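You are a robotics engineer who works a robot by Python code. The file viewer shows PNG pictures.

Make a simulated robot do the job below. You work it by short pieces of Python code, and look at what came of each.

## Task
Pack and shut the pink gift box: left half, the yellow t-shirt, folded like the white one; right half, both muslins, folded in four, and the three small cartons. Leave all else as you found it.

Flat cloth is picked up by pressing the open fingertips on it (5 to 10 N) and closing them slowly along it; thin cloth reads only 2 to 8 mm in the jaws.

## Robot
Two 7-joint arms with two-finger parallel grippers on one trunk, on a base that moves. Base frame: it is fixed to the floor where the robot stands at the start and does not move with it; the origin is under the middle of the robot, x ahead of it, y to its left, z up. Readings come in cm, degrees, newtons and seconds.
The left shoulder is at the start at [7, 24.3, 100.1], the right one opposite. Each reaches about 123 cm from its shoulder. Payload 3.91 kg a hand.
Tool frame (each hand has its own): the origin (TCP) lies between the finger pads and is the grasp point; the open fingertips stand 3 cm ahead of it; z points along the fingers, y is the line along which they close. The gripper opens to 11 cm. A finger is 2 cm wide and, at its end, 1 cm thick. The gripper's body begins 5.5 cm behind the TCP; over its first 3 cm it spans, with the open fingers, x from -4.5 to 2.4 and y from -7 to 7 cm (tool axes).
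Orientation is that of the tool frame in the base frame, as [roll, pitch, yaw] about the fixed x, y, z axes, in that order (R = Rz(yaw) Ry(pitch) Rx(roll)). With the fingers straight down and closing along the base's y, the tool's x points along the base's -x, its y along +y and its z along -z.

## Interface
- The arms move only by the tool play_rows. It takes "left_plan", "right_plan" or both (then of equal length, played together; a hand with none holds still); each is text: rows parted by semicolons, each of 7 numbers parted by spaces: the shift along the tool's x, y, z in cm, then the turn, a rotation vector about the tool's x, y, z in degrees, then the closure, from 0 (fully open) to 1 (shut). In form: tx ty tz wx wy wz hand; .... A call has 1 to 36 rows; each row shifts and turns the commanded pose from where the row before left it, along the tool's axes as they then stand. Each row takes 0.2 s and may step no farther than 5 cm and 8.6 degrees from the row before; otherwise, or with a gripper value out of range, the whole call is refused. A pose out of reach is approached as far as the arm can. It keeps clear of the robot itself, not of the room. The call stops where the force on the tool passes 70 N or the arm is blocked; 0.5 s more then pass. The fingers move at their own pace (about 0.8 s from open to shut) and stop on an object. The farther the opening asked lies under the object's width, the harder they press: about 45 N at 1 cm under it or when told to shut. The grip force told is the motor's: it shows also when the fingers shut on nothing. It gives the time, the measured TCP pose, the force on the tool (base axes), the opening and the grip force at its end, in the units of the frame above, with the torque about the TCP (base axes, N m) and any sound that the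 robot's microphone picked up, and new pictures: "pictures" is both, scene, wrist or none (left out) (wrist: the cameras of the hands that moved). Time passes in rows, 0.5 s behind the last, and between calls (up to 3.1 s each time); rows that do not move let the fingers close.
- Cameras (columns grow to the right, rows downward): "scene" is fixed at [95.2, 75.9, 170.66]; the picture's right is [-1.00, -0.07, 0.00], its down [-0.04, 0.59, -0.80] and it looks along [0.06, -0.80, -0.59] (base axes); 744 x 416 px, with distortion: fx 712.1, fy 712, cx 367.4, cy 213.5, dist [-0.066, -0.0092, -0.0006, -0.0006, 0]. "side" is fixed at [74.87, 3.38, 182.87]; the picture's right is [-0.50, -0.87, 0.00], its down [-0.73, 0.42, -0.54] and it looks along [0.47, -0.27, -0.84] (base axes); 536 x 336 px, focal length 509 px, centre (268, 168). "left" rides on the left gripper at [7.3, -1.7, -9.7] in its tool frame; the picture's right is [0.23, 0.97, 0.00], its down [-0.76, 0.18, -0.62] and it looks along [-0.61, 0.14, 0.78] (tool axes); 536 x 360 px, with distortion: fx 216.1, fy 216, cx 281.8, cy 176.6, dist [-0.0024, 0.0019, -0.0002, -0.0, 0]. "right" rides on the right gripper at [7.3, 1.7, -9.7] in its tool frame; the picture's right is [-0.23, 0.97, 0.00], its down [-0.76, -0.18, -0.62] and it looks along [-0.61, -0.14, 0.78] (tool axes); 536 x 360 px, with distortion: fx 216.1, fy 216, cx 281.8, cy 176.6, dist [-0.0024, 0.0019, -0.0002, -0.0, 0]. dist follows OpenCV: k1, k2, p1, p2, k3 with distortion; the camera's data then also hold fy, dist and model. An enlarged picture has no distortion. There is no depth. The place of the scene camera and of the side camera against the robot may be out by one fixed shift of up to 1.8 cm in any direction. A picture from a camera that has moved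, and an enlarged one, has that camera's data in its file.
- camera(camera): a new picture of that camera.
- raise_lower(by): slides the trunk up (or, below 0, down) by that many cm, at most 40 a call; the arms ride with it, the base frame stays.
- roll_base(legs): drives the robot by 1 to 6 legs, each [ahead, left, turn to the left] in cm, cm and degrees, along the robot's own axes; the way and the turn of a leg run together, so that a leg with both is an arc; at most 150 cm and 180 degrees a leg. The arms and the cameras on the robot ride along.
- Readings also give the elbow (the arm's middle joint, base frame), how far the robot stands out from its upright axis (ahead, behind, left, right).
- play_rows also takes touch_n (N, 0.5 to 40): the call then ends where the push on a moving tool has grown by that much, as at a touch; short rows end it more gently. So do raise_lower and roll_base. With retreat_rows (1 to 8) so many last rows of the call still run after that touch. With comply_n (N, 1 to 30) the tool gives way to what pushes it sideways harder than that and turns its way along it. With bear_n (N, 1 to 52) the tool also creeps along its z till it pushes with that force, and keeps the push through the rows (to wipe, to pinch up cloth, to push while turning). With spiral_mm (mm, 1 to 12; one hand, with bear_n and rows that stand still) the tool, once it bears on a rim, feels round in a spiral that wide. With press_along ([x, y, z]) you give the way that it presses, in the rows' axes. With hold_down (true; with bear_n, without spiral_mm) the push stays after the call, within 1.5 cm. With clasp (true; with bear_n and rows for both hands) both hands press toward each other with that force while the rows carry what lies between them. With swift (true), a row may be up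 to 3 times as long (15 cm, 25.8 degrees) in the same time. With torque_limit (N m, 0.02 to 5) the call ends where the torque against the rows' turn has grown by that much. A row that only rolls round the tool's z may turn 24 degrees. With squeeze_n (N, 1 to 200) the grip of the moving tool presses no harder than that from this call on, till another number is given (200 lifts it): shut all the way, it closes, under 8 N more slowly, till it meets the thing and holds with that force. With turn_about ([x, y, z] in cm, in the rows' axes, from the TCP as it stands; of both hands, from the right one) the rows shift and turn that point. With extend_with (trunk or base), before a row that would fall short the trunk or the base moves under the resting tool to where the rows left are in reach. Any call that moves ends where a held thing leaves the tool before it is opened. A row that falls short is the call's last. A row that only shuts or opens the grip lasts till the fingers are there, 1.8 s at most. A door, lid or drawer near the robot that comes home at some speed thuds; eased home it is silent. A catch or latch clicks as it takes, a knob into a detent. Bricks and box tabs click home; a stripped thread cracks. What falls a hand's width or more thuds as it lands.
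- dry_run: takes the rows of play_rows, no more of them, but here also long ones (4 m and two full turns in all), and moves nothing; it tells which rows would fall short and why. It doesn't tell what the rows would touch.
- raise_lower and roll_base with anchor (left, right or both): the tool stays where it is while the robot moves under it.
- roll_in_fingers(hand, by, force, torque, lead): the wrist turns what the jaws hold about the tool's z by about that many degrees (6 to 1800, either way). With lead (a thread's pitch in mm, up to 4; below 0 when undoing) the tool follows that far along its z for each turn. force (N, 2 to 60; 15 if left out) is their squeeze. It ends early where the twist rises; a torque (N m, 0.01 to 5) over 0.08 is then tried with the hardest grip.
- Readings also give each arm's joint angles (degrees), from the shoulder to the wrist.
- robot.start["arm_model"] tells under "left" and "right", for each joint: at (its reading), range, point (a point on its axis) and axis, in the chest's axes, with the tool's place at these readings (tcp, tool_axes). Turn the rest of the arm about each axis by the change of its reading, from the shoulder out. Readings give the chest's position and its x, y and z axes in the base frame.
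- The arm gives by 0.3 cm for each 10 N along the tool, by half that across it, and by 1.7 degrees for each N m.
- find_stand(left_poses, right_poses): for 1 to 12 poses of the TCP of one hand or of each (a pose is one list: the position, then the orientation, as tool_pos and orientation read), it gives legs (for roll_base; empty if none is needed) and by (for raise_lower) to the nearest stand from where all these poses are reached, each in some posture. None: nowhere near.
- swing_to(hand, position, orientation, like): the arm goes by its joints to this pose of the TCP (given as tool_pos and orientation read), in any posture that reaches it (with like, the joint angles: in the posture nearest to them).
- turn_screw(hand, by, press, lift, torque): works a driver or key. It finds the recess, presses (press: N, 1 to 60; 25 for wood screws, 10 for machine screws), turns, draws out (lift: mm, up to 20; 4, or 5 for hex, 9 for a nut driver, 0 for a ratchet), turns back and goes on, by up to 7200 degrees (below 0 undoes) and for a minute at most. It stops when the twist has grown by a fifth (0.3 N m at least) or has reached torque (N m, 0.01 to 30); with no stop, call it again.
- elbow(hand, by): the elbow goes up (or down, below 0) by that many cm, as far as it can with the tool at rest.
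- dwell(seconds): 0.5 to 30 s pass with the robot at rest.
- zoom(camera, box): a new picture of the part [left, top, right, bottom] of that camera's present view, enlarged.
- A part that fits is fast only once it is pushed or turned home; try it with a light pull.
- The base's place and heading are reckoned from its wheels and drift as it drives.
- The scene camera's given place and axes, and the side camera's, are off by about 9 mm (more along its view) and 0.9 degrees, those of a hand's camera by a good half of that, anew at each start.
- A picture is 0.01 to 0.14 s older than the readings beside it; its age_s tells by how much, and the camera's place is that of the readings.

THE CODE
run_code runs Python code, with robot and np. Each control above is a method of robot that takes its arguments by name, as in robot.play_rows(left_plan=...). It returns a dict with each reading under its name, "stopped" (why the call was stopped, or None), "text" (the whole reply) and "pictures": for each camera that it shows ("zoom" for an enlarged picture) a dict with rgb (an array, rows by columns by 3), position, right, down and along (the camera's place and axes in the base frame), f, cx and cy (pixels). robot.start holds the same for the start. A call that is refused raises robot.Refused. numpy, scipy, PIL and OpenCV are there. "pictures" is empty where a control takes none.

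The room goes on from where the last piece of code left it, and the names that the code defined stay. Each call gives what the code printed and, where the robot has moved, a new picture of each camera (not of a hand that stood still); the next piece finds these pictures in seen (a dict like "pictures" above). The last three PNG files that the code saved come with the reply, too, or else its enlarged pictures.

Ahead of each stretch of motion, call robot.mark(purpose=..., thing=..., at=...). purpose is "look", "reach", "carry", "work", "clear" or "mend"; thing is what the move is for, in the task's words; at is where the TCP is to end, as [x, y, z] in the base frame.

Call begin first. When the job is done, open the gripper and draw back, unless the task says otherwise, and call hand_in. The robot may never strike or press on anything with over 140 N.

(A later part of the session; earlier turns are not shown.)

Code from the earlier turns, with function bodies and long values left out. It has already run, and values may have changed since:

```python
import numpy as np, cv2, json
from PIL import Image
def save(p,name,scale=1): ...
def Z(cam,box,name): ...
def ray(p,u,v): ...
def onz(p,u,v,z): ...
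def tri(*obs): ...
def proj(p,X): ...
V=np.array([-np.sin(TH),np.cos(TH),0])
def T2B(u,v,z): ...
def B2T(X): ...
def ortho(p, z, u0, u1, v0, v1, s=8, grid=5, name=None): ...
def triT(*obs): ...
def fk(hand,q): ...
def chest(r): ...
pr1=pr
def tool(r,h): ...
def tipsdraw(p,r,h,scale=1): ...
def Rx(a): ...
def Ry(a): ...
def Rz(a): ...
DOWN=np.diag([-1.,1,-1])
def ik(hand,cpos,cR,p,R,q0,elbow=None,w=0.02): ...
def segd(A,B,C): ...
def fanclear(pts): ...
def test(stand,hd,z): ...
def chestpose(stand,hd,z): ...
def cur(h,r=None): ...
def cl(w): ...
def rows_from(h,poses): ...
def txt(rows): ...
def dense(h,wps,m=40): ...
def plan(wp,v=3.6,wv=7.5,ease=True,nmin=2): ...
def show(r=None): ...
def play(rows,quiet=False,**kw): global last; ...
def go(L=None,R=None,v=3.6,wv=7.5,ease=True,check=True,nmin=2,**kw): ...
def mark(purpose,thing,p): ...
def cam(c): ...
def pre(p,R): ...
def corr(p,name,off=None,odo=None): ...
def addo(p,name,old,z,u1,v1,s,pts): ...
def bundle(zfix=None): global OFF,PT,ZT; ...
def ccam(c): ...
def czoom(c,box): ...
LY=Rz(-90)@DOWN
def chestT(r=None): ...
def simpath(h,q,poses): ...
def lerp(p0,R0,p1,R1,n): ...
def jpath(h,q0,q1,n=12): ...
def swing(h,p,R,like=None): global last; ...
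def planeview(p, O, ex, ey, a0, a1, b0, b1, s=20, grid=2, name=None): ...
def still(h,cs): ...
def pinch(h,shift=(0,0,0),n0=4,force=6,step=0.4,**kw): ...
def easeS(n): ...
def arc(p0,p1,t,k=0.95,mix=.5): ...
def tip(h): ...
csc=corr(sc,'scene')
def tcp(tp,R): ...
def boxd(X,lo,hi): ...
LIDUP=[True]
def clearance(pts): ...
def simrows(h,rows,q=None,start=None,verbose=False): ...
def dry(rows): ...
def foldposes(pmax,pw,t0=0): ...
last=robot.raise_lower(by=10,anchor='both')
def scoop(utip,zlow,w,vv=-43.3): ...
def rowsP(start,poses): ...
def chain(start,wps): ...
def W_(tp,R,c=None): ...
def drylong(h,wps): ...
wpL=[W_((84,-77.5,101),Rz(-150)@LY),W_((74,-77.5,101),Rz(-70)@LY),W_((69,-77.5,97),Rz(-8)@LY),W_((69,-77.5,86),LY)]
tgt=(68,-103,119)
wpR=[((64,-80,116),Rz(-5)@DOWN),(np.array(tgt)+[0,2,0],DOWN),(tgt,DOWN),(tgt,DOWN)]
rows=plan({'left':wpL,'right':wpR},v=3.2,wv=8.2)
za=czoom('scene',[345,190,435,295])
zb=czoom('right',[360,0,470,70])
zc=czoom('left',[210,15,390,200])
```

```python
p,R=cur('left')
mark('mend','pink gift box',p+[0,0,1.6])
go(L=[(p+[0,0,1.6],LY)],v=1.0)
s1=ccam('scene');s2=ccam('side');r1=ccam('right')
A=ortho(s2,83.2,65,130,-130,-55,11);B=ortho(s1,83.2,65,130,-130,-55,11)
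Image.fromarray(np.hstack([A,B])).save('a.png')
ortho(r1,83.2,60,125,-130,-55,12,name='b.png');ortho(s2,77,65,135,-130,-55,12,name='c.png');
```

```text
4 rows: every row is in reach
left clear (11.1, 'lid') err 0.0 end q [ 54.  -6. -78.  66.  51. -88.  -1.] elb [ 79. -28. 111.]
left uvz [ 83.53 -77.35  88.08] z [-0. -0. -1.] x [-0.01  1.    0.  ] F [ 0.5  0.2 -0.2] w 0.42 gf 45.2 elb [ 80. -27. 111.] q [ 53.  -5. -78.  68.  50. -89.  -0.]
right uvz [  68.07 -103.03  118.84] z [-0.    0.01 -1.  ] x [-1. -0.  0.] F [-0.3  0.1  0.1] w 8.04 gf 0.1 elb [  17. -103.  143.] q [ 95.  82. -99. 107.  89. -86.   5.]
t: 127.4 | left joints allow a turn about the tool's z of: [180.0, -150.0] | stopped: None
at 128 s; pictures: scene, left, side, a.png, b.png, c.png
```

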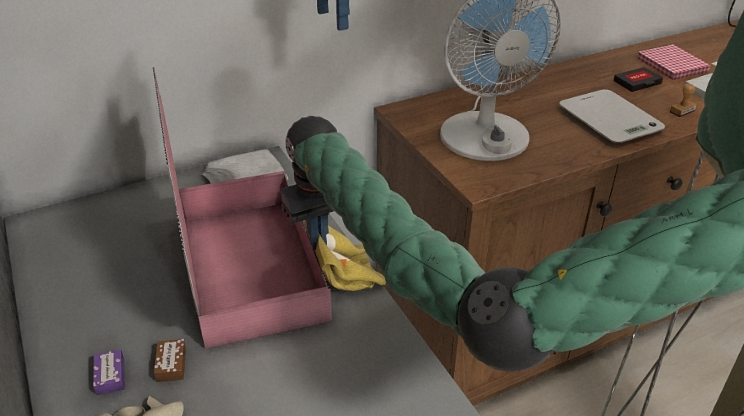

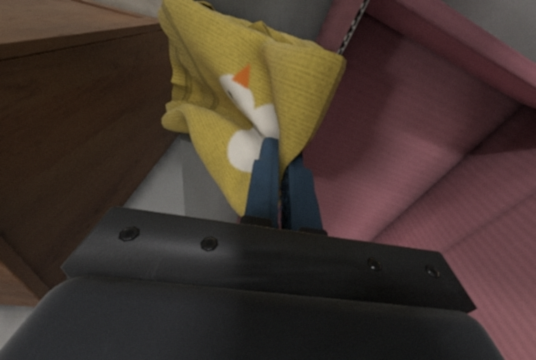

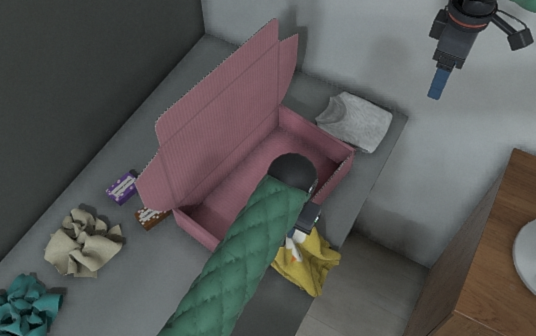

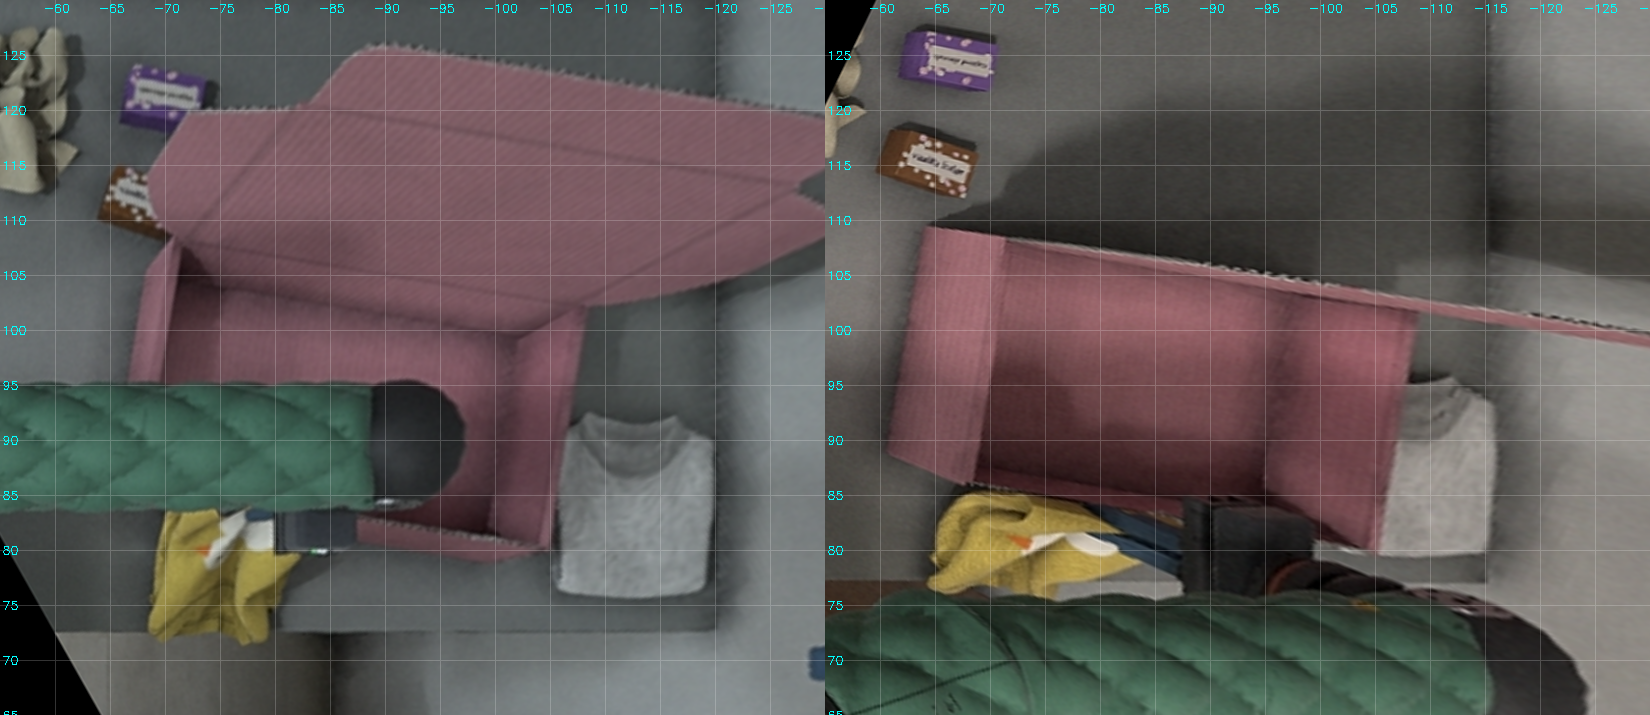

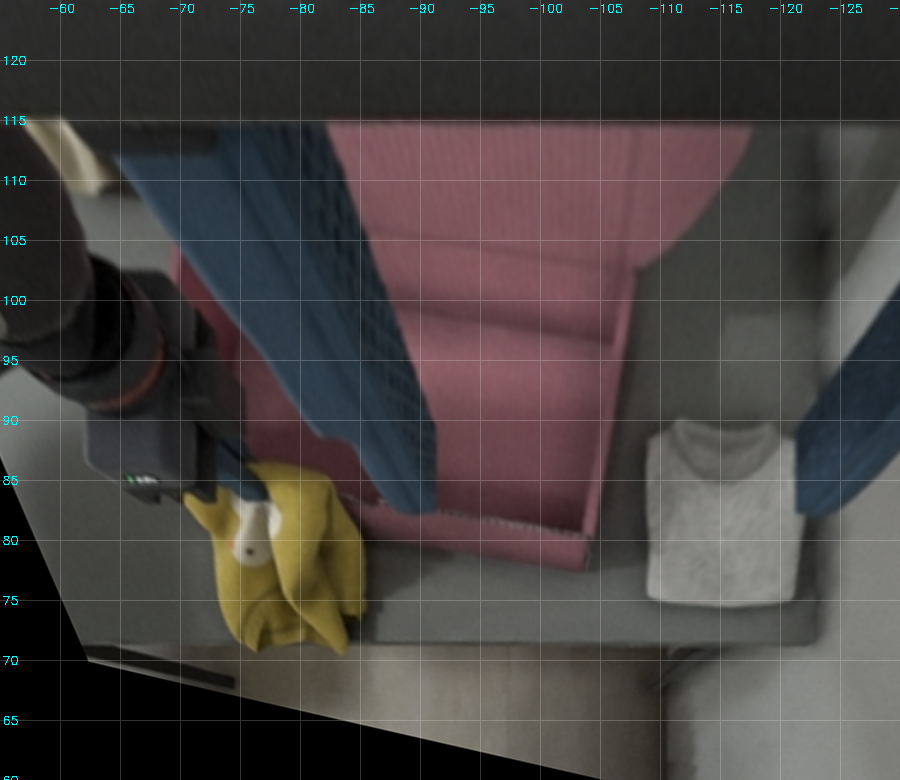

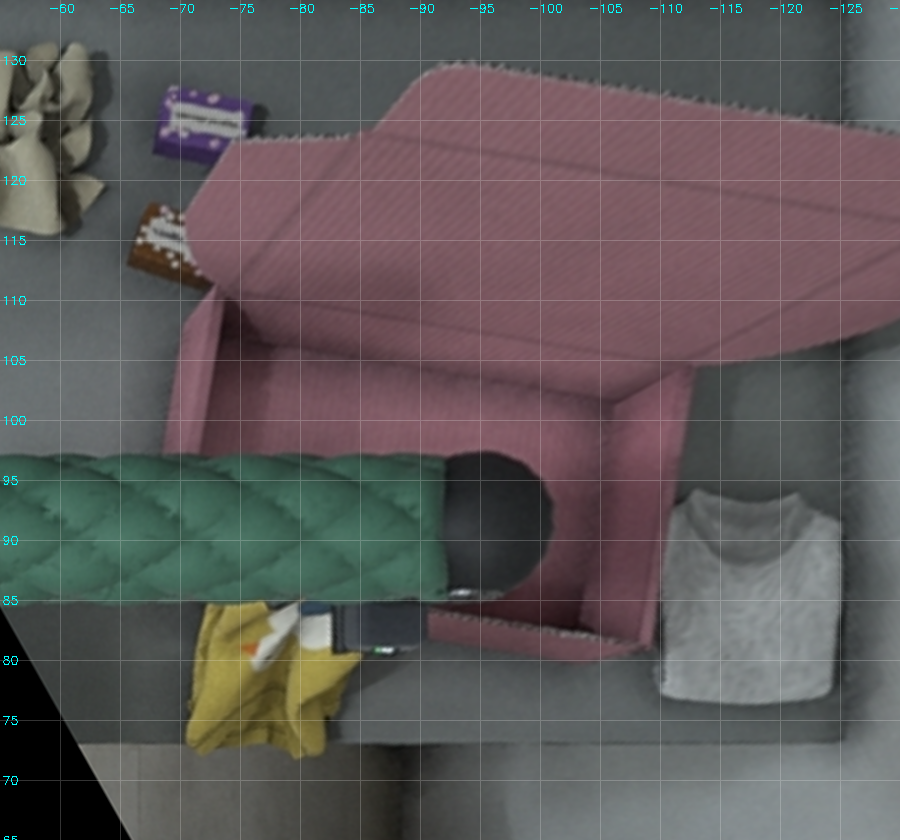

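```python
RY=Rz(90)@DOWN
Rg=Rz(-9.3)@RY
wpR=[((78,-99,100),Rz(-25)@Rg,cl(4)),((81.5,-97,89),Rg,cl(4))]
rows=plan({'right':wpR},v=4);dry(rows)
simrows('right',plan({'right':wpR+[((81.5,-97,83),Rg),((77.3,-98,83),RY)]},v=4)['right'],verbose=3);
cp,cR=chestT()
for zz in(150,160,168):
    q,e,pts=ik('right',cp,cR,*cur('right'),np.array(last['right_joint angles']),np.array([25,-98,zz]));print(q.round(),pts[3].round())
    simrows('right',plan({'right':wpR+[((81.5,-97,83),Rg),((77.3,-98,83),RY)]},v=4)['right'],q=q)
```

```text
13 rows: every row is in reach
right clear (1.6, 'fan') err 0.0 end q [  76.   58. -108.   86.   83.  -60.  -70.] elb [  38. -101.  133.]
TOO NEAR
   0 [ 94.  80. -99. 106.  89. -84.   2.] 0.0 [  19. -104.  142.] (8.9, 'fan')
   3 [  90.   75. -102.  103.   87.  -79.  -15.] 0.0 [  23. -104.  141.] (7.1, 'fan')
   6 [  85.   70. -104.   98.   86.  -72.  -34.] 0.0 [  29. -104.  139.] (5.3, 'fan')
   9 [  80.   63. -106.   92.   84.  -65.  -54.] 0.0 [  34. -103.  136.] (3.4, 'fan')
   12 [  73.   56. -108.   83.   83.  -57.  -70.] 0.0 [  40. -101.  131.] (0.4, 'fan')
   15 [  72.   59. -109.   85.   82.  -55.  -80.] 0.0 [  37. -102.  131.] (-1.1, 'fan')
right clear (-1.1, 'fan') err 0.0 end q [  72.   59. -109.   85.   82.  -55.  -80.] elb [  37. -102.  131.]
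[ 134.   75. -147.  106.   97.  -75.    4.] [  20. -103.  151.]
right clear (8.2, 'fan') err 0.0 end q [  91.   52. -140.   85.   96.  -41.  -80.] elb [  44. -100.  140.]
[ 134.   75. -147.  106.   97.  -75.    4.] [  20. -103.  151.]
right clear (8.2, 'fan') err 0.0 end q [  91.   52. -140.   85.   96.  -41.  -80.] elb [  44. -100.  140.]
[ 134.   75. -147.  106.   97.  -75.    4.] [  20. -103.  151.]
right clear (8.2, 'fan') err 0.0 end q [  91.   52. -140.   85.   96.  -41.  -80.] elb [  44. -100.  140.]
at 128 s; pictures: scene, side
```

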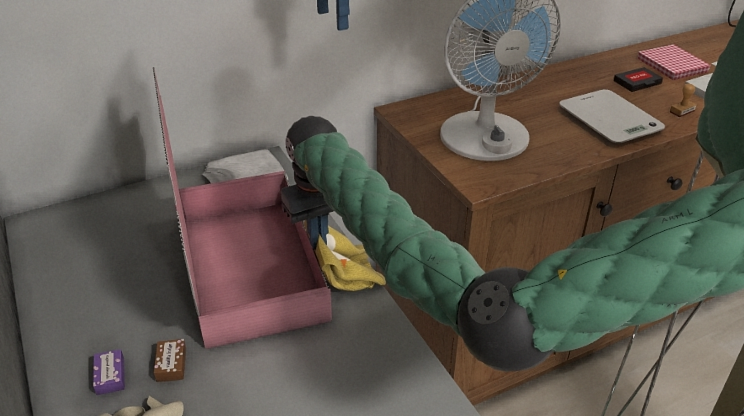

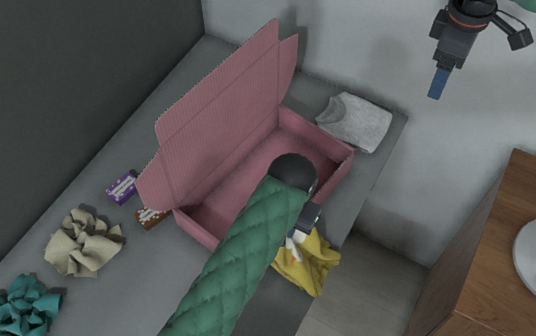

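```python
mark('mend','pink gift box',(81.5,-97,89))
last=robot.elbow(hand='right',by=8);show()
go(R=wpR,v=4)
ortho(ccam('right'),83.2,70,100,-110,-75,24,name='a.png');
```

```text
left uvz [ 83.54 -77.4   88.09] z [-0. -0. -1.] x [-0.01  1.    0.  ] F [-0.3  0.1 -0.2] w 0.42 gf 45.2 elb [ 80. -27. 111.] q [ 54.  -5. -78.  68.  50. -89.   0.]
right uvz [  68.11 -103.06  118.83] z [-0.    0.01 -1.  ] x [-1. -0.  0.] F [-0.1  0.3 -0.2] w 8.04 gf 0.0 elb [  19. -102.  150.] q [ 136.   76. -146.  107.   96.  -76.    5.]
t: 130.1 | stopped: None
13 rows: every row is in reach
right clear (11.5, 'fan') err 0.0 end q [  95.   50. -139.   86.   98.  -46.  -70.] elb [  45. -100.  143.]
left uvz [ 83.53 -77.39  88.1 ] z [-0. -0. -1.] x [-0.01  1.    0.  ] F [-0.3  0.1  0. ] w 0.42 gf 45.2 elb [ 80. -27. 111.] q [ 53.  -5. -78.  68.  50. -89.   0.]
right uvz [ 81.52 -97.05  89.01] z [-0.  0. -1.] x [-0.16 -0.99 -0.  ] F [-0.1 -0.1 -0.1] w 4.02 gf 0.0 elb [  41. -101.  139.] q [  87.   56. -124.   88.   89.  -54.  -68.]
t: 133.2 | right joints allow a turn about the tool's z of: [240.0, -100.0] | stopped: None
at 133 s; pictures: scene, right, side, a.png
```

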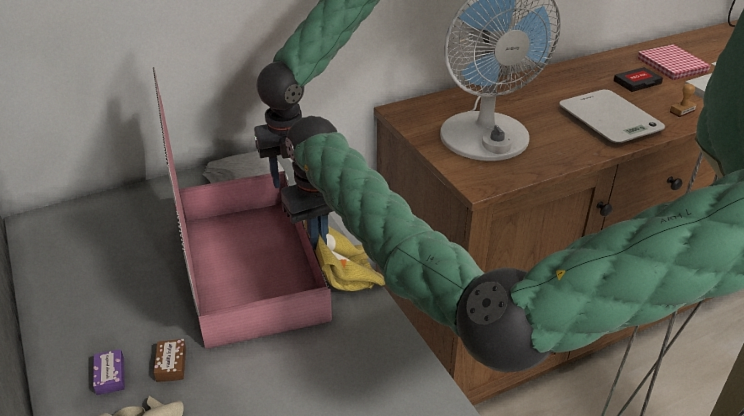

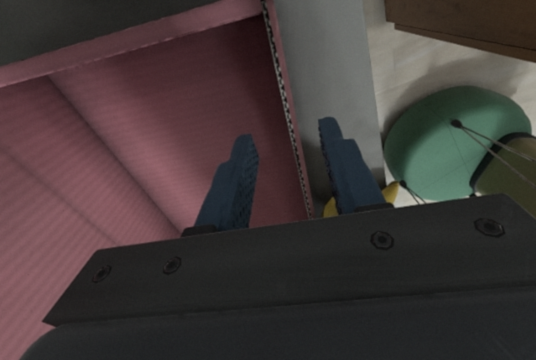

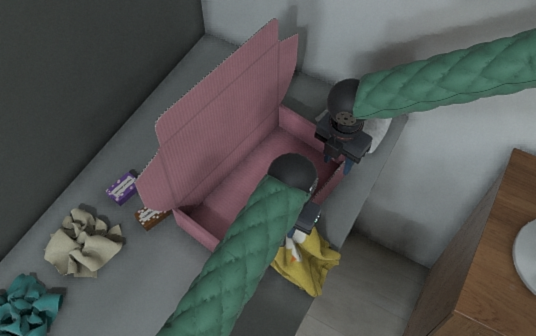

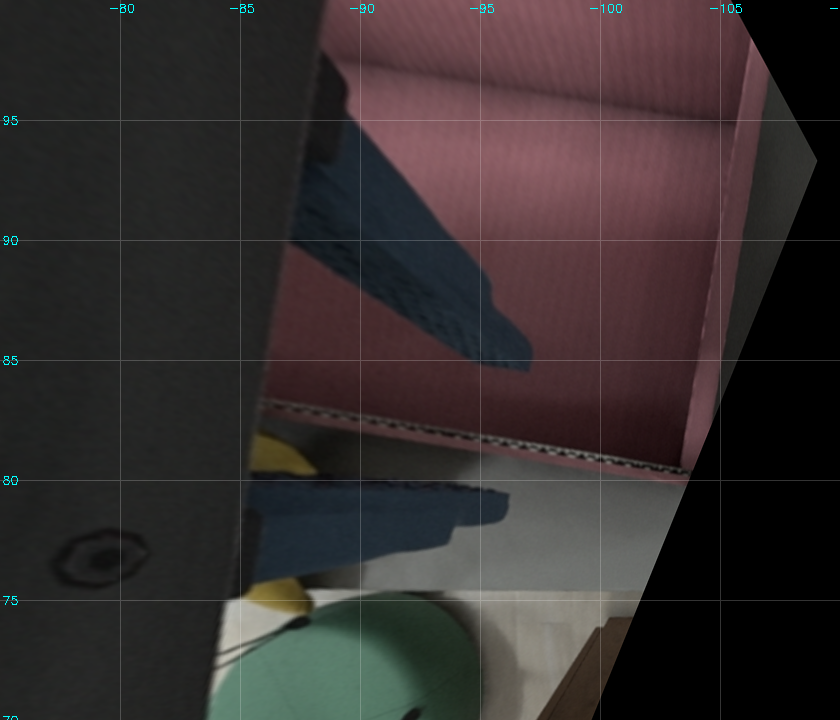

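```python
odo=np.array([-1.15,.25,-.33])
cpr1=corr(pr1,'right',odo=odo)
H,e=triT((cpr1,254,176),(csc,514,47));print('hub',H,e)
# rim of the cage in the scene picture, on planes a little behind the hub
for dv in(3,5):
    P=[]
    for px in((446,52),(455,78),(470,91),(490,96),(520,88),(545,66),(560,25),(452,22),(466,0)):
        o,d=ray(csc,*px);t=(H[1]-dv-o@V)/(d@V);P.append(B2T(o+t*d))
    P=np.array(P);A=np.c_[2*P[:,0],2*P[:,2],np.ones(len(P))];s=np.linalg.lstsq(A,P[:,0]**2+P[:,2]**2,rcond=None)[0]
    print(dv,s[:2].round(1),np.sqrt(s[2]+s[0]**2+s[1]**2).round(1))
simrows('right',plan({'right':[((81.4,-97,83.3),Rg),((77.3,-98,83.3),RY)]},v=4)['right']);
```

```text
hub [ 31.3 -93.4 106.8] [0.1, 0.1]
3 [ 30.9 108.5] 14.8
5 [ 29.3 107.4] 15.1
right clear (3.6, 'fan') err 0.0 end q [  82.   57. -125.   86.   88.  -48.  -79.] elb [  40. -101.  136.]
at 133 s; pictures: none, as the robot has not moved
```

```python
def clearance(pts):
    best=(1e9,'')
    for i,j,r0,r1 in((1,3,7,6.5),(3,5,6,4.5)):
        for t in np.linspace(0,1,14):
            X=pts[i]*(1-t)+pts[j]*t;r=r0*(1-t)+r1*t
            d={'fan':np.hypot(max(np.hypot(X[0]-30.5,X[2]-107.5)-15.8,0),max(X[1]+92.5,0)),'dresser':boxd(X,(-99,-200,0),(49,-79,86)),
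               'black':boxd(X,(63,-12,0),(140,100,76)),'crates':boxd(X,(80,6,0),(140,100,85)),'bottles':boxd(X,(106,-2,0),(140,100,103)),'table':boxd(X,(73,-127,0),(140,-19,76)),'wall':min(137-X[0],X[1]+127),'box':boxd(X,(77,-106,0),(100,-68,83.5))}
            if LIDUP[0]: d['lid']=boxd(X,(99,-112,83),(100,-62,112.5))
            k=min(d,key=d.get)
            if d[k]-r<best[0]: best=(round(float(d[k]-r),1),k)
    return best
mark('mend','pink gift box',(81.4,-97,83.3))
go(R=[((81.4,-97,83.3),Rg,cl(4))],v=2)
play(still('right',[1.0]),squeeze_n=25)
mark('mend','pink gift box',(77.3,-98,83.3))
go(L=[W_((84.5,-77.3,85.6),LY)],R=[((77.25,-98,83.3),RY)],v=0.7,wv=1.2)
save(czoom('scene',[240,170,400,320]),'a.png',1.5);save(ccam('left'),'b.png',2)
```

```text
5 rows: every row is in reach
right clear (7.7, 'fan') err 0.0 end q [  82.   53. -124.   82.   90.  -49.  -70.] elb [  44. -100.  135.]
left uvz [ 83.54 -77.39  88.09] z [-0. -0. -1.] x [-0.01  1.    0.  ] F [-0.2  0.1  0.1] w 0.42 gf 44.9 elb [ 80. -27. 111.] q [ 54.  -5. -78.  68.  50. -89.   0.]
right uvz [ 81.38 -96.99  83.26] z [ 0. -0. -1.] x [-0.16 -0.99  0.  ] F [-0.4  0.3  0. ] w 4.02 gf 0.0 elb [  42. -100.  136.] q [  83.   54. -124.   84.   89.  -49.  -69.]
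t: 134.6 | right joints allow a turn about the tool's z of: [240.0, -100.0] | stopped: None
left uvz [ 83.55 -77.38  88.09] z [-0. -0. -1.] x [-0.01  1.    0.  ] F [-0.1  0.2  0. ] w 0.42 gf 45.0 elb [ 80. -27. 111.] q [ 54.  -5. -78.  68.  50. -89.   0.]
right uvz [ 81.47 -97.02  83.33] z [ 0. -0. -1.] x [-0.16 -0.99 -0.  ] F [-0.3  0.7  1.6] w 0.27 gf 41.9 elb [  43. -100.  136.] q [  83.   54. -124.   84.   89.  -50.  -69.]
t: 136.8 | right joints allow a turn about the tool's z of: [240.0, -100.0] | stopped: None
10 rows: every row is in reach
left clear (10.0, 'lid') err 0.0 end q [ 54.  -6. -77.  66.  51. -88.  -2.] elb [ 80. -28. 111.]
right clear (5.8, 'fan') err 0.0 end q [  82.   57. -125.   86.   88.  -48.  -79.] elb [  40. -101.  136.]
left uvz [ 84.51 -77.31  88.59] z [-0. -0. -1.] x [-0.01  1.    0.  ] F [-0.2  0.1  0.1] w 0.42 gf 45.1 elb [ 80. -27. 111.] q [ 54.  -5. -77.  68.  51. -89.  -1.]
right uvz [ 77.18 -97.95  83.33] z [ 0. -0. -1.] x [-0.01 -1.    0.  ] F [-0.2 -0.5  0.6] w 0.27 gf 26.8 elb [  38. -101.  135.] q [  81.   58. -121.   88.   85.  -50.  -77.]
t: 139.4 | left joints allow a turn about the tool's z of: [170.0, -160.0] | right joints allow a turn about the tool's z of: [250.0, -90.0] | stopped: None
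at 140 s; pictures: scene, right, left, side, a.png, b.png
```

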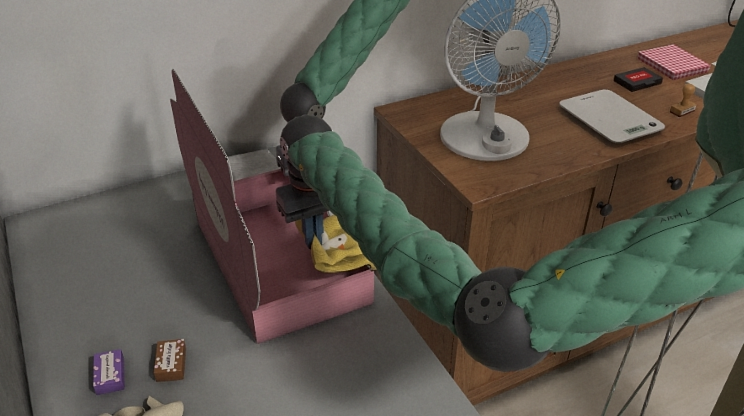

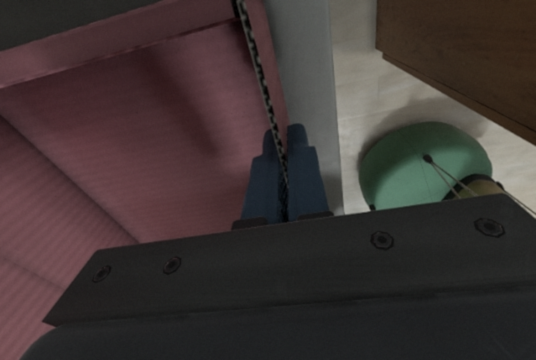

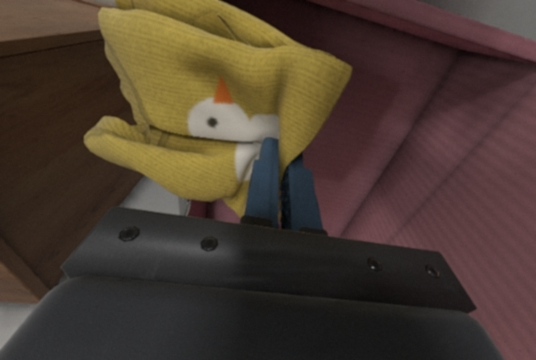

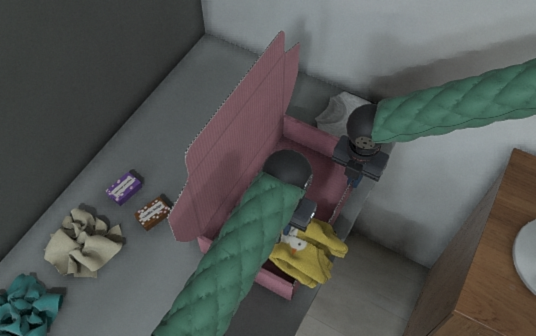

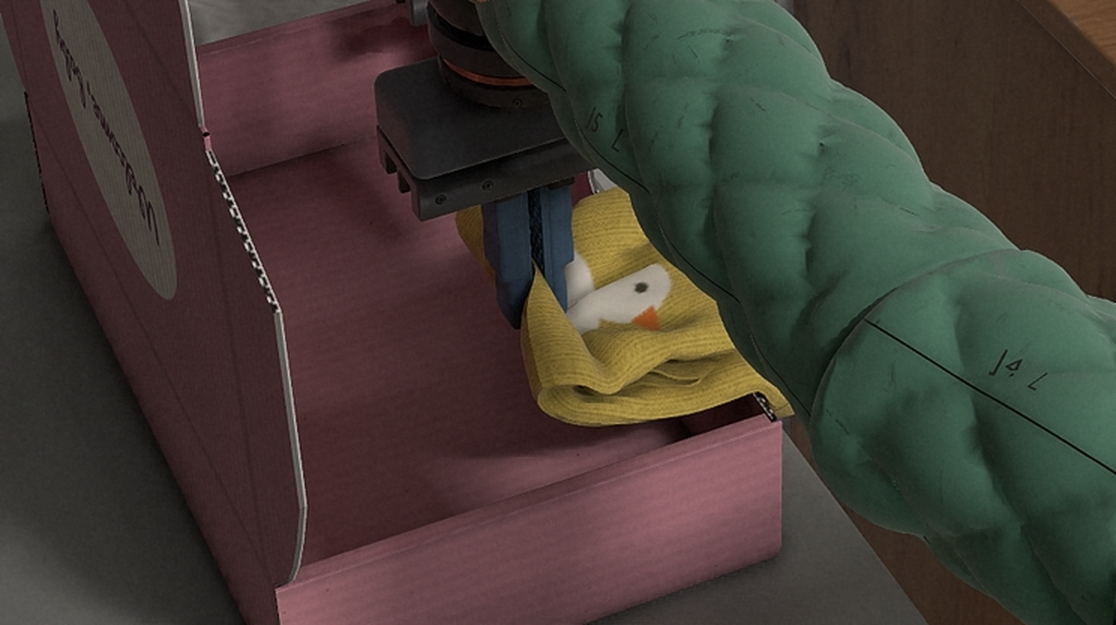

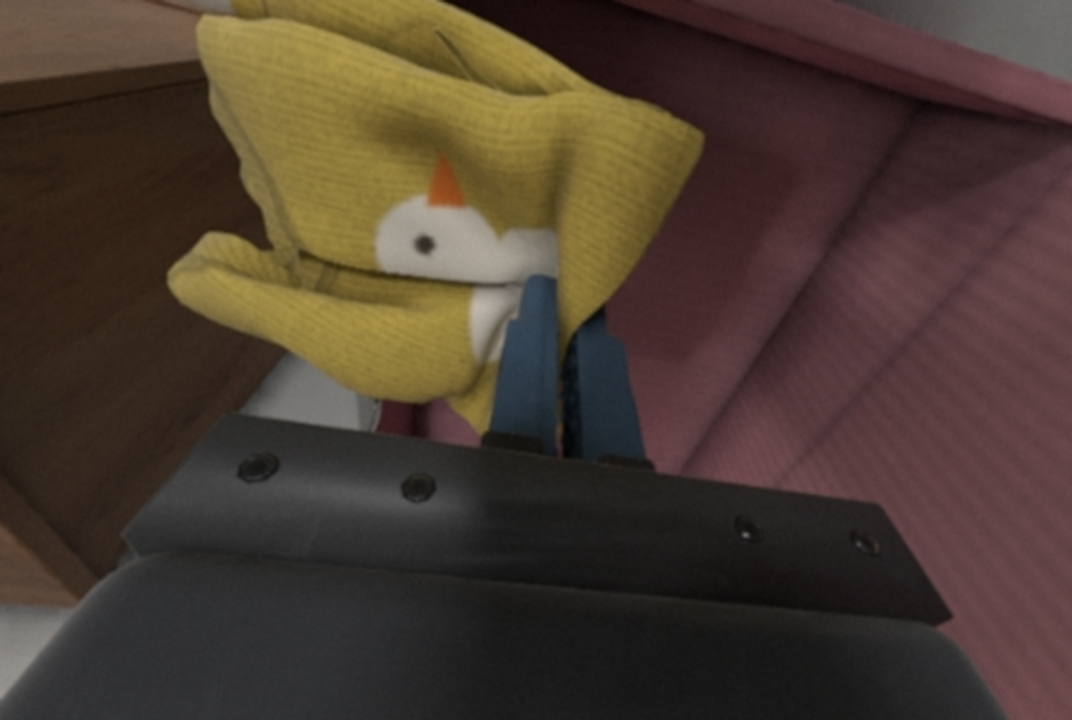

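```python
wp=[W_((88,-77.3,83.3),LY),W_((91,-77.3,80.8),Ry(-6)@LY),W_((93,-77.3,79.5),Ry(-15)@LY),W_((94.4,-77.3,78.8),Ry(-22)@LY)]
mark('carry','yellow t-shirt',wp[-1][0])
go(L=wp,v=1.0,wv=3)
save(czoom('scene',[230,190,380,320]),'a.png',1.5);save(ccam('left'),'b.png',2);save(czoom('side',[200,170,350,300]),'c.png',1.8)
```

```text
16 rows: every row is in reach
left clear (5.8, 'lid') err 0.0 end q [ 55.  -7. -86.  55.  34. -77.   1.] elb [ 80. -29. 112.]
left uvz [ 93.28 -77.38  81.57] z [ 0.37 -0.   -0.93] x [0.01 1.   0.  ] F [-0.4  0.3  0.3] w 0.42 gf 45.6 elb [ 80. -28. 112.] q [ 56.  -7. -86.  58.  34. -78.   1.]
right uvz [ 77.19 -97.96  83.33] z [ 0. -0. -1.] x [-0. -1.  0.] F [-0.5 -0.6  0.4] w 0.27 gf 26.6 elb [  38. -101.  135.] q [  81.   58. -121.   88.   85.  -50.  -78.]
t: 143.3 | left joints allow a turn about the tool's z of: [180.0, -170.0] | stopped: None
at 144 s; pictures: scene, left, side, a.png, b.png, c.png
```

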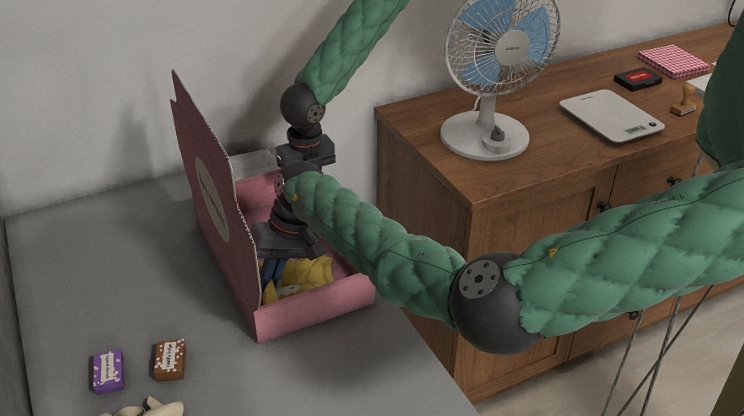

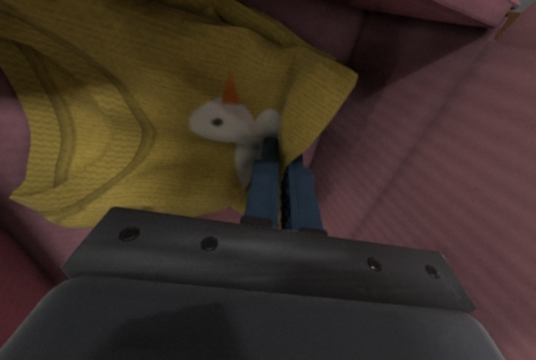

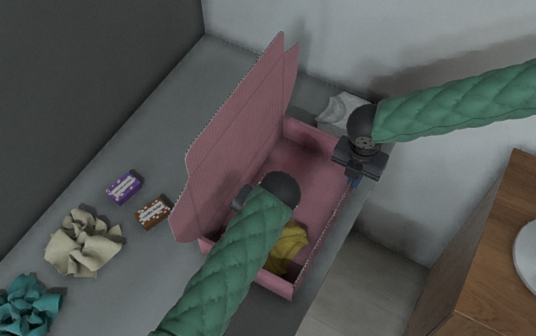

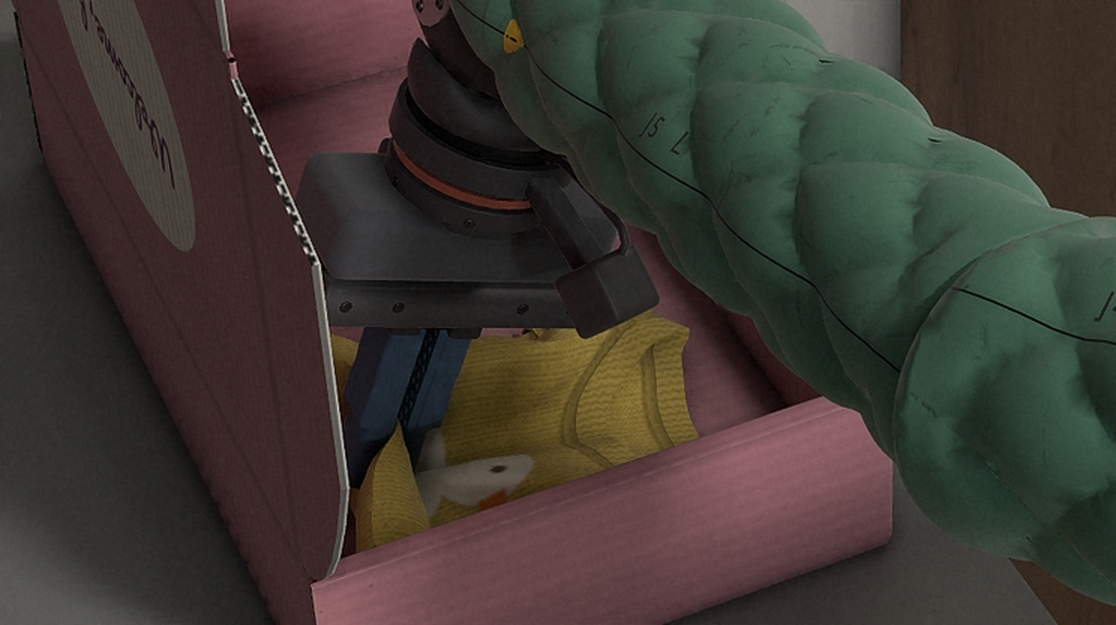

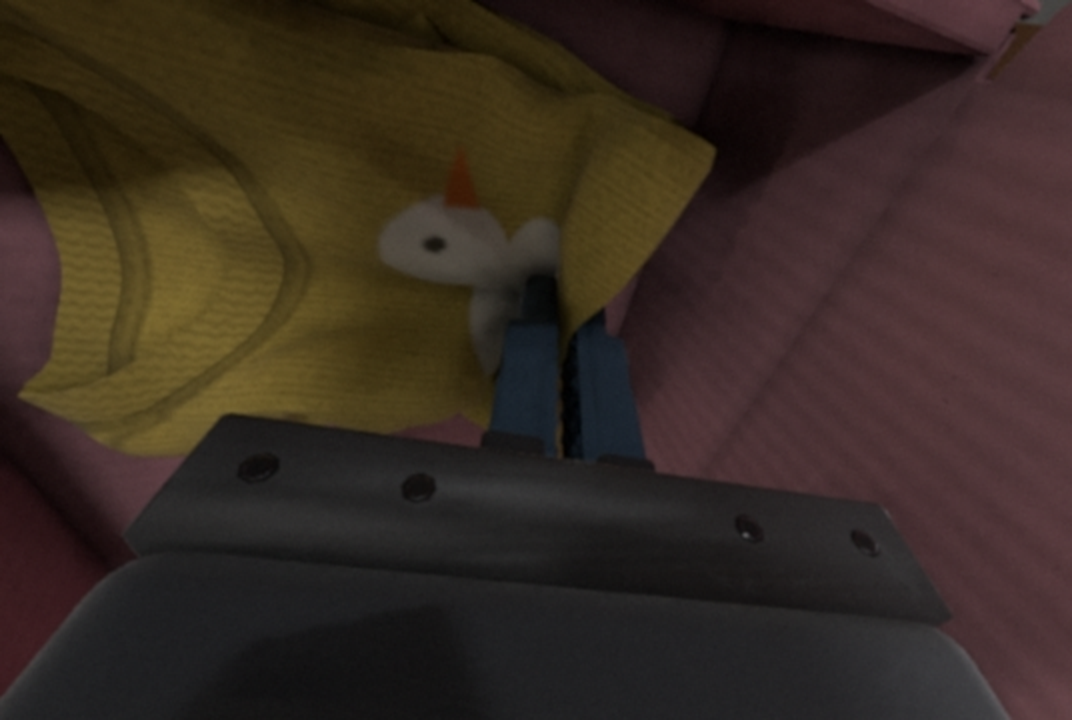

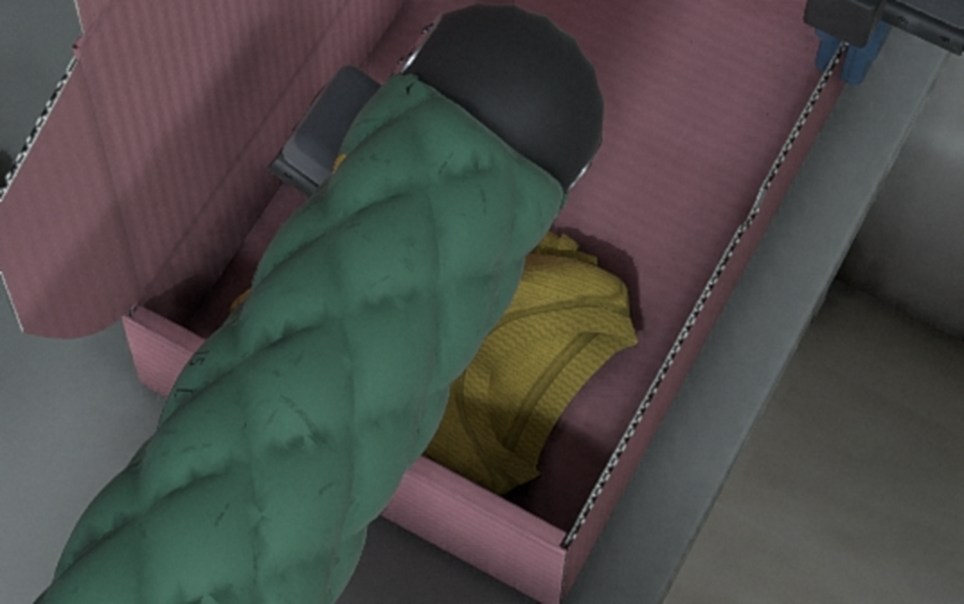

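```python
p,R=cur('left');z=R[:,2]
mark('clear','yellow t-shirt',p-z*6)
PL=[(p-z*.1,R,cl(2.4)),(p-z*.3,R,cl(2.4)),(p-z*1.0+[.4,0,0],R,cl(2.4)),(p-z*2.2+[.9,0,0],R,cl(2.4)),(p-z*3.8+[1,0,0],R,cl(2.4)),(p-z*5.4+[.5,0,0],R,cl(2.4)),(p-z*6.4,R,cl(2.4))]
play({'left':rows_from('left',PL)})
save(czoom('scene',[230,190,380,320]),'a.png',1.5);save(ccam('left'),'b.png',2);ortho(ccam('left'),78.3,74,104,-92,-64,25,name='c.png');
```

```text
left uvz [ 90.85 -77.33  87.54] z [ 0.37 -0.   -0.93] x [0.01 1.   0.  ] F [ 0.   0.  -0.1] w 2.4 gf 0.1 elb [ 82. -27. 114.] q [ 58.  -5. -86.  67.  35. -84.   4.]
right uvz [ 77.18 -97.95  83.33] z [ 0. -0. -1.] x [-0. -1.  0.] F [-0.8 -0.4  0.4] w 0.27 gf 26.8 elb [  38. -101.  135.] q [  81.   59. -121.   88.   85.  -50.  -78.]
t: 146.5 | left joints allow a turn about the tool's z of: [190.0, -160.0] | stopped: None
at 146 s; pictures: scene, left, side, a.png, b.png, c.png
```

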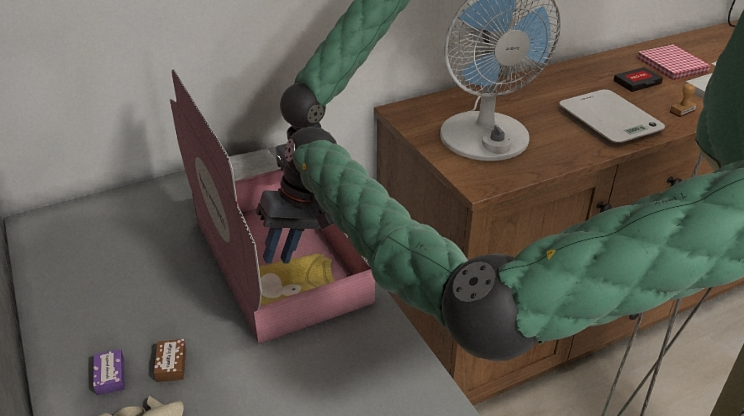

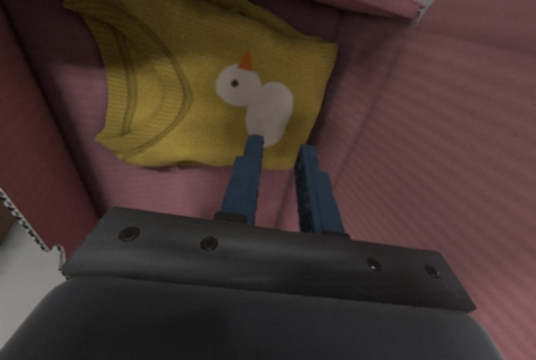

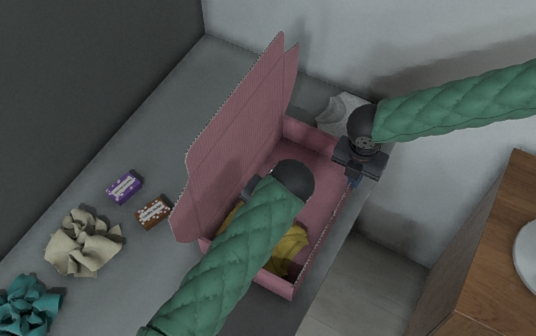

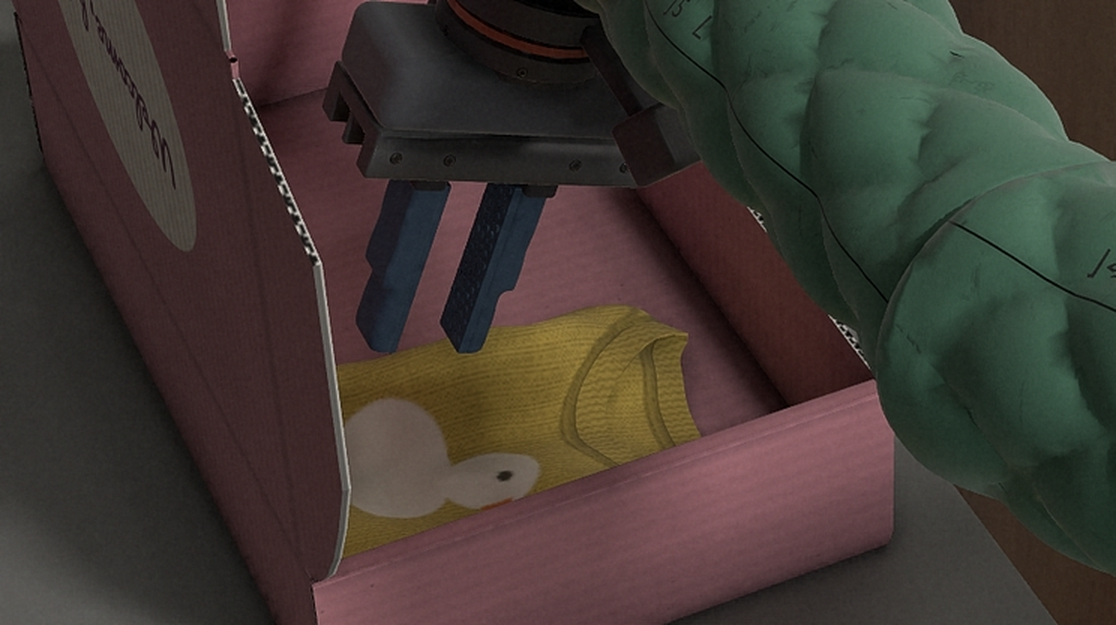

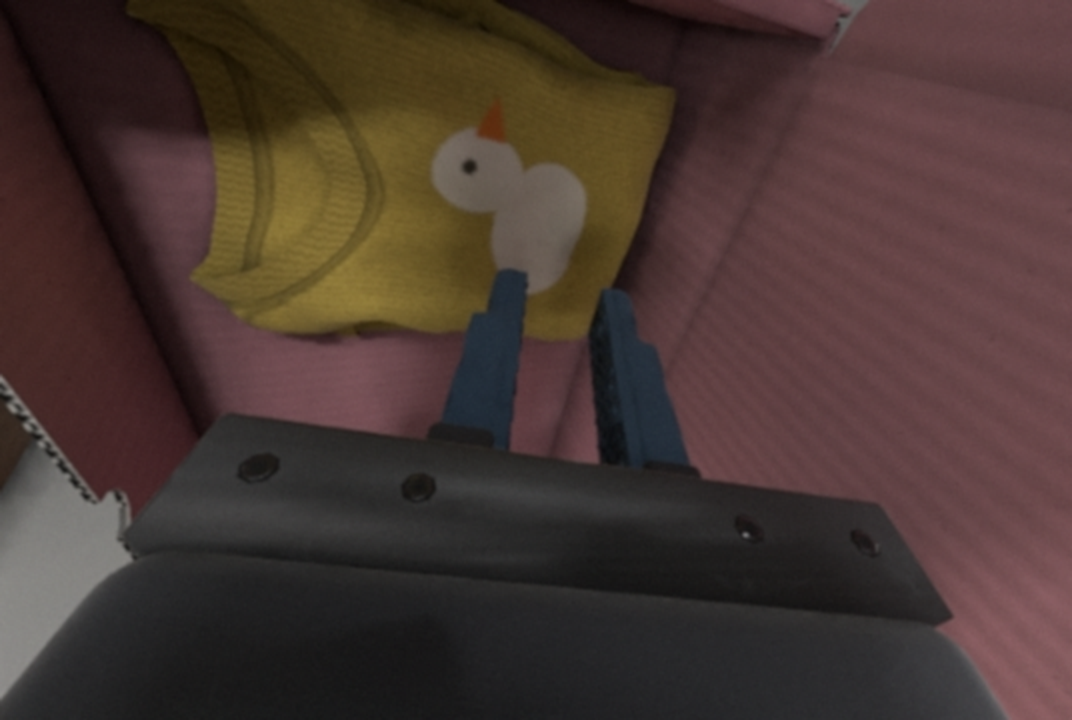

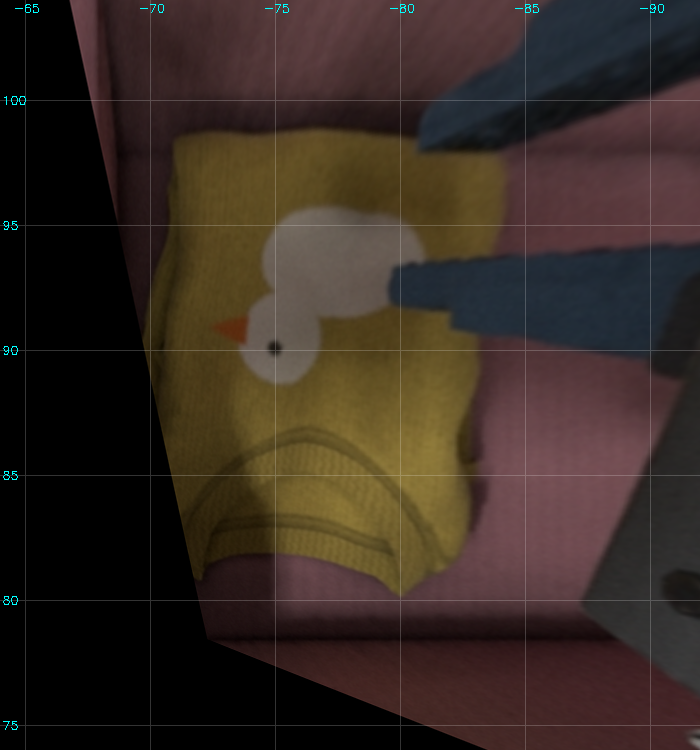

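```python
def test2(stand,hd,z):
    cp,cR=chestpose(stand,hd,z);print('stand',stand,hd,z)
    qs={'left':np.array([65,20,-95,100,55,-80,40.]),'right':np.array([80,35,-115,100,75,-60,40.])}
    for nm,h,tp,R in [('beige','right',(118,-63,76),DOWN),('purple','right',(125,-72,77),Ry(-15)@RY),('hang','right',(67,-57,86),DOWN),('far','right',(103,-57,77),DOWN),('mid','right',(88,-43,76),Rz(180)@DOWN),('box1','right',(96,-101,92),Ry(-30)@RY),('box2','right',(82,-101,78),Ry(-15)@RY),('wing','right',(95,-110,98),Rx(40)@DOWN),
       ('teal','left',(131,-38,77),DOWN),('hang','left',(67,-29,86),DOWN),('mid','left',(76,-43,76),Ry(-20)@DOWN),('box1','left',(96,-89,92),Rx(-20)@Ry(-30)@LY),('box2','left',(82,-89,78),Rx(-20)@Ry(-15)@LY),('front','left',(78,-80,84),LY)]:
        q,e,pts=ik(h,cp,cR,tcp(tp,R),R,qs[h]);print('  ',h[0],nm,q.round(),round(e,1),pts[3].round(),clearance(pts))
test2((37,-33),-15,142);test2((39,-36),-20,144)
```

```text
stand (37, -33) -15 142
   r beige [  71.   19. -110.   65.   84.  -59.   36.] 0.0 [ 81. -85. 124.] (-4.6, 'lid')
   r purple [  73.   22. -114.   60.   81.  -43.  -57.] 0.0 [ 81. -87. 126.] (-4.4, 'lid')
   r hang [  64.   49. -118.  137.   42.  -74.   85.] 0.0 [  60. -104.  124.] (9.8, 'fan')
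   r far [  72.   27. -115.   91.   71.  -59.   58.] 0.0 [ 78. -91. 126.] (-4.7, 'lid')
   r mid [  90.    1. -147.  106.   67.  -36.  -78.] 0.0 [ 90. -71. 139.] (7.2, 'lid')
   r box1 [ 104.   64. -147.  102.   56.  -20.  -41.] 0.0 [  50. -111.  146.] (9.5, 'lid')
   r box2 [  92.   65. -147.  101.   59.  -24.  -47.] 0.0 [  49. -111.  140.] (9.5, 'wall')
   r wing [ 69.  64. -90.  65. 129. -82. -23.] 0.0 [  50. -110.  133.] (-1.6, 'wall')
   l teal [ 59.  24. -82.  56.  69. -71.  49.] 0.0 [ 98.  -5. 117.] (1.5, 'wall')
   l hang [ 34.  47. -94. 141.  32. -92. 109.] 0.0 [ 82.  19. 109.] (17.9, 'crates')
   l mid [ 32.  30. -93. 120.  12. -95. 107.] 0.0 [ 82.   5. 101.] (9.4, 'crates')
   l box1 [  69.   -8. -103.   78.   35.  -71.   32.] 0.0 [ 95. -35. 123.] (4.8, 'lid')
   l box2 [  57.  -11. -106.   75.   37.  -63.   31.] 0.0 [ 89. -36. 113.] (10.0, 'box')
   l front [  60.   -7. -100.   84.   61.  -82.   21.] 0.0 [ 92. -33. 115.] (9.8, 'lid')
stand (39, -36) -20 144
   r beige [  69.   12. -111.   63.   82.  -59.   37.] 0.0 [ 82. -85. 124.] (-4.7, 'lid')
   r purple [  72.   15. -115.   59.   80.  -43.  -55.] 0.0 [ 81. -88. 126.] (-4.4, 'lid')
   r hang [  61.   41. -118.  135.   41.  -77.   86.] 0.0 [  61. -105.  122.] (9.4, 'fan')
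   r far [  70.   20. -115.   89.   69.  -60.   59.] 0.0 [ 78. -92. 125.] (-4.7, 'lid')
   r mid [  86.   -5. -145.  103.   67.  -39.  -79.] 0.0 [ 90. -73. 138.] (6.7, 'lid')
   r box1 [ 101.   55. -147.  104.   44.  -20.  -27.] 0.0 [  53. -113.  148.] (7.8, 'wall')
   r box2 [  89.   57. -147.  102.   51.  -23.  -37.] 0.0 [  52. -113.  141.] (7.2, 'wall')
   r wing [ 68.  59. -90.  68. 126. -80. -21.] 0.0 [  50. -113.  133.] (-1.6, 'wall')
   l teal [ 56.  34. -83.  65.  69. -68.  53.] 0.0 [101.  -3. 119.] (1.5, 'wall')
   l hang [ 30.  54. -96. 143.  25. -87. 113.] 0.0 [ 85.  17. 114.] (17.3, 'bottles')
   l mid [ 29.  36. -94. 123.   8. -93. 111.] 0.0 [ 85.   4. 104.] (12.2, 'crates')
   l box1 [  68.   -1. -104.   86.   32.  -74.   37.] 0.0 [100. -37. 123.] (2.9, 'lid')
   l box2 [  56.   -4. -106.   81.   33.  -64.   36.] 0.0 [ 93. -37. 114.] (8.9, 'lid')
   l front [  59.    0. -101.   90.   59.  -81.   26.] 0.0 [ 97. -35. 116.] (7.5, 'lid')
at 146 s; pictures: none, as the robot has not moved
```

```python
s2=czoom('side',[190,170,330,305]);ortho(s2,78,72,104,-100,-62,24,name='a.png')
l2=ccam('left');ortho(l2,76.6,74,104,-92,-62,25,name='b.png');print(B2T(l2['position']))
```

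```text
[ 85.68838422 -69.5050195   95.93164359]
at 146 s; pictures: a.png, b.png
```

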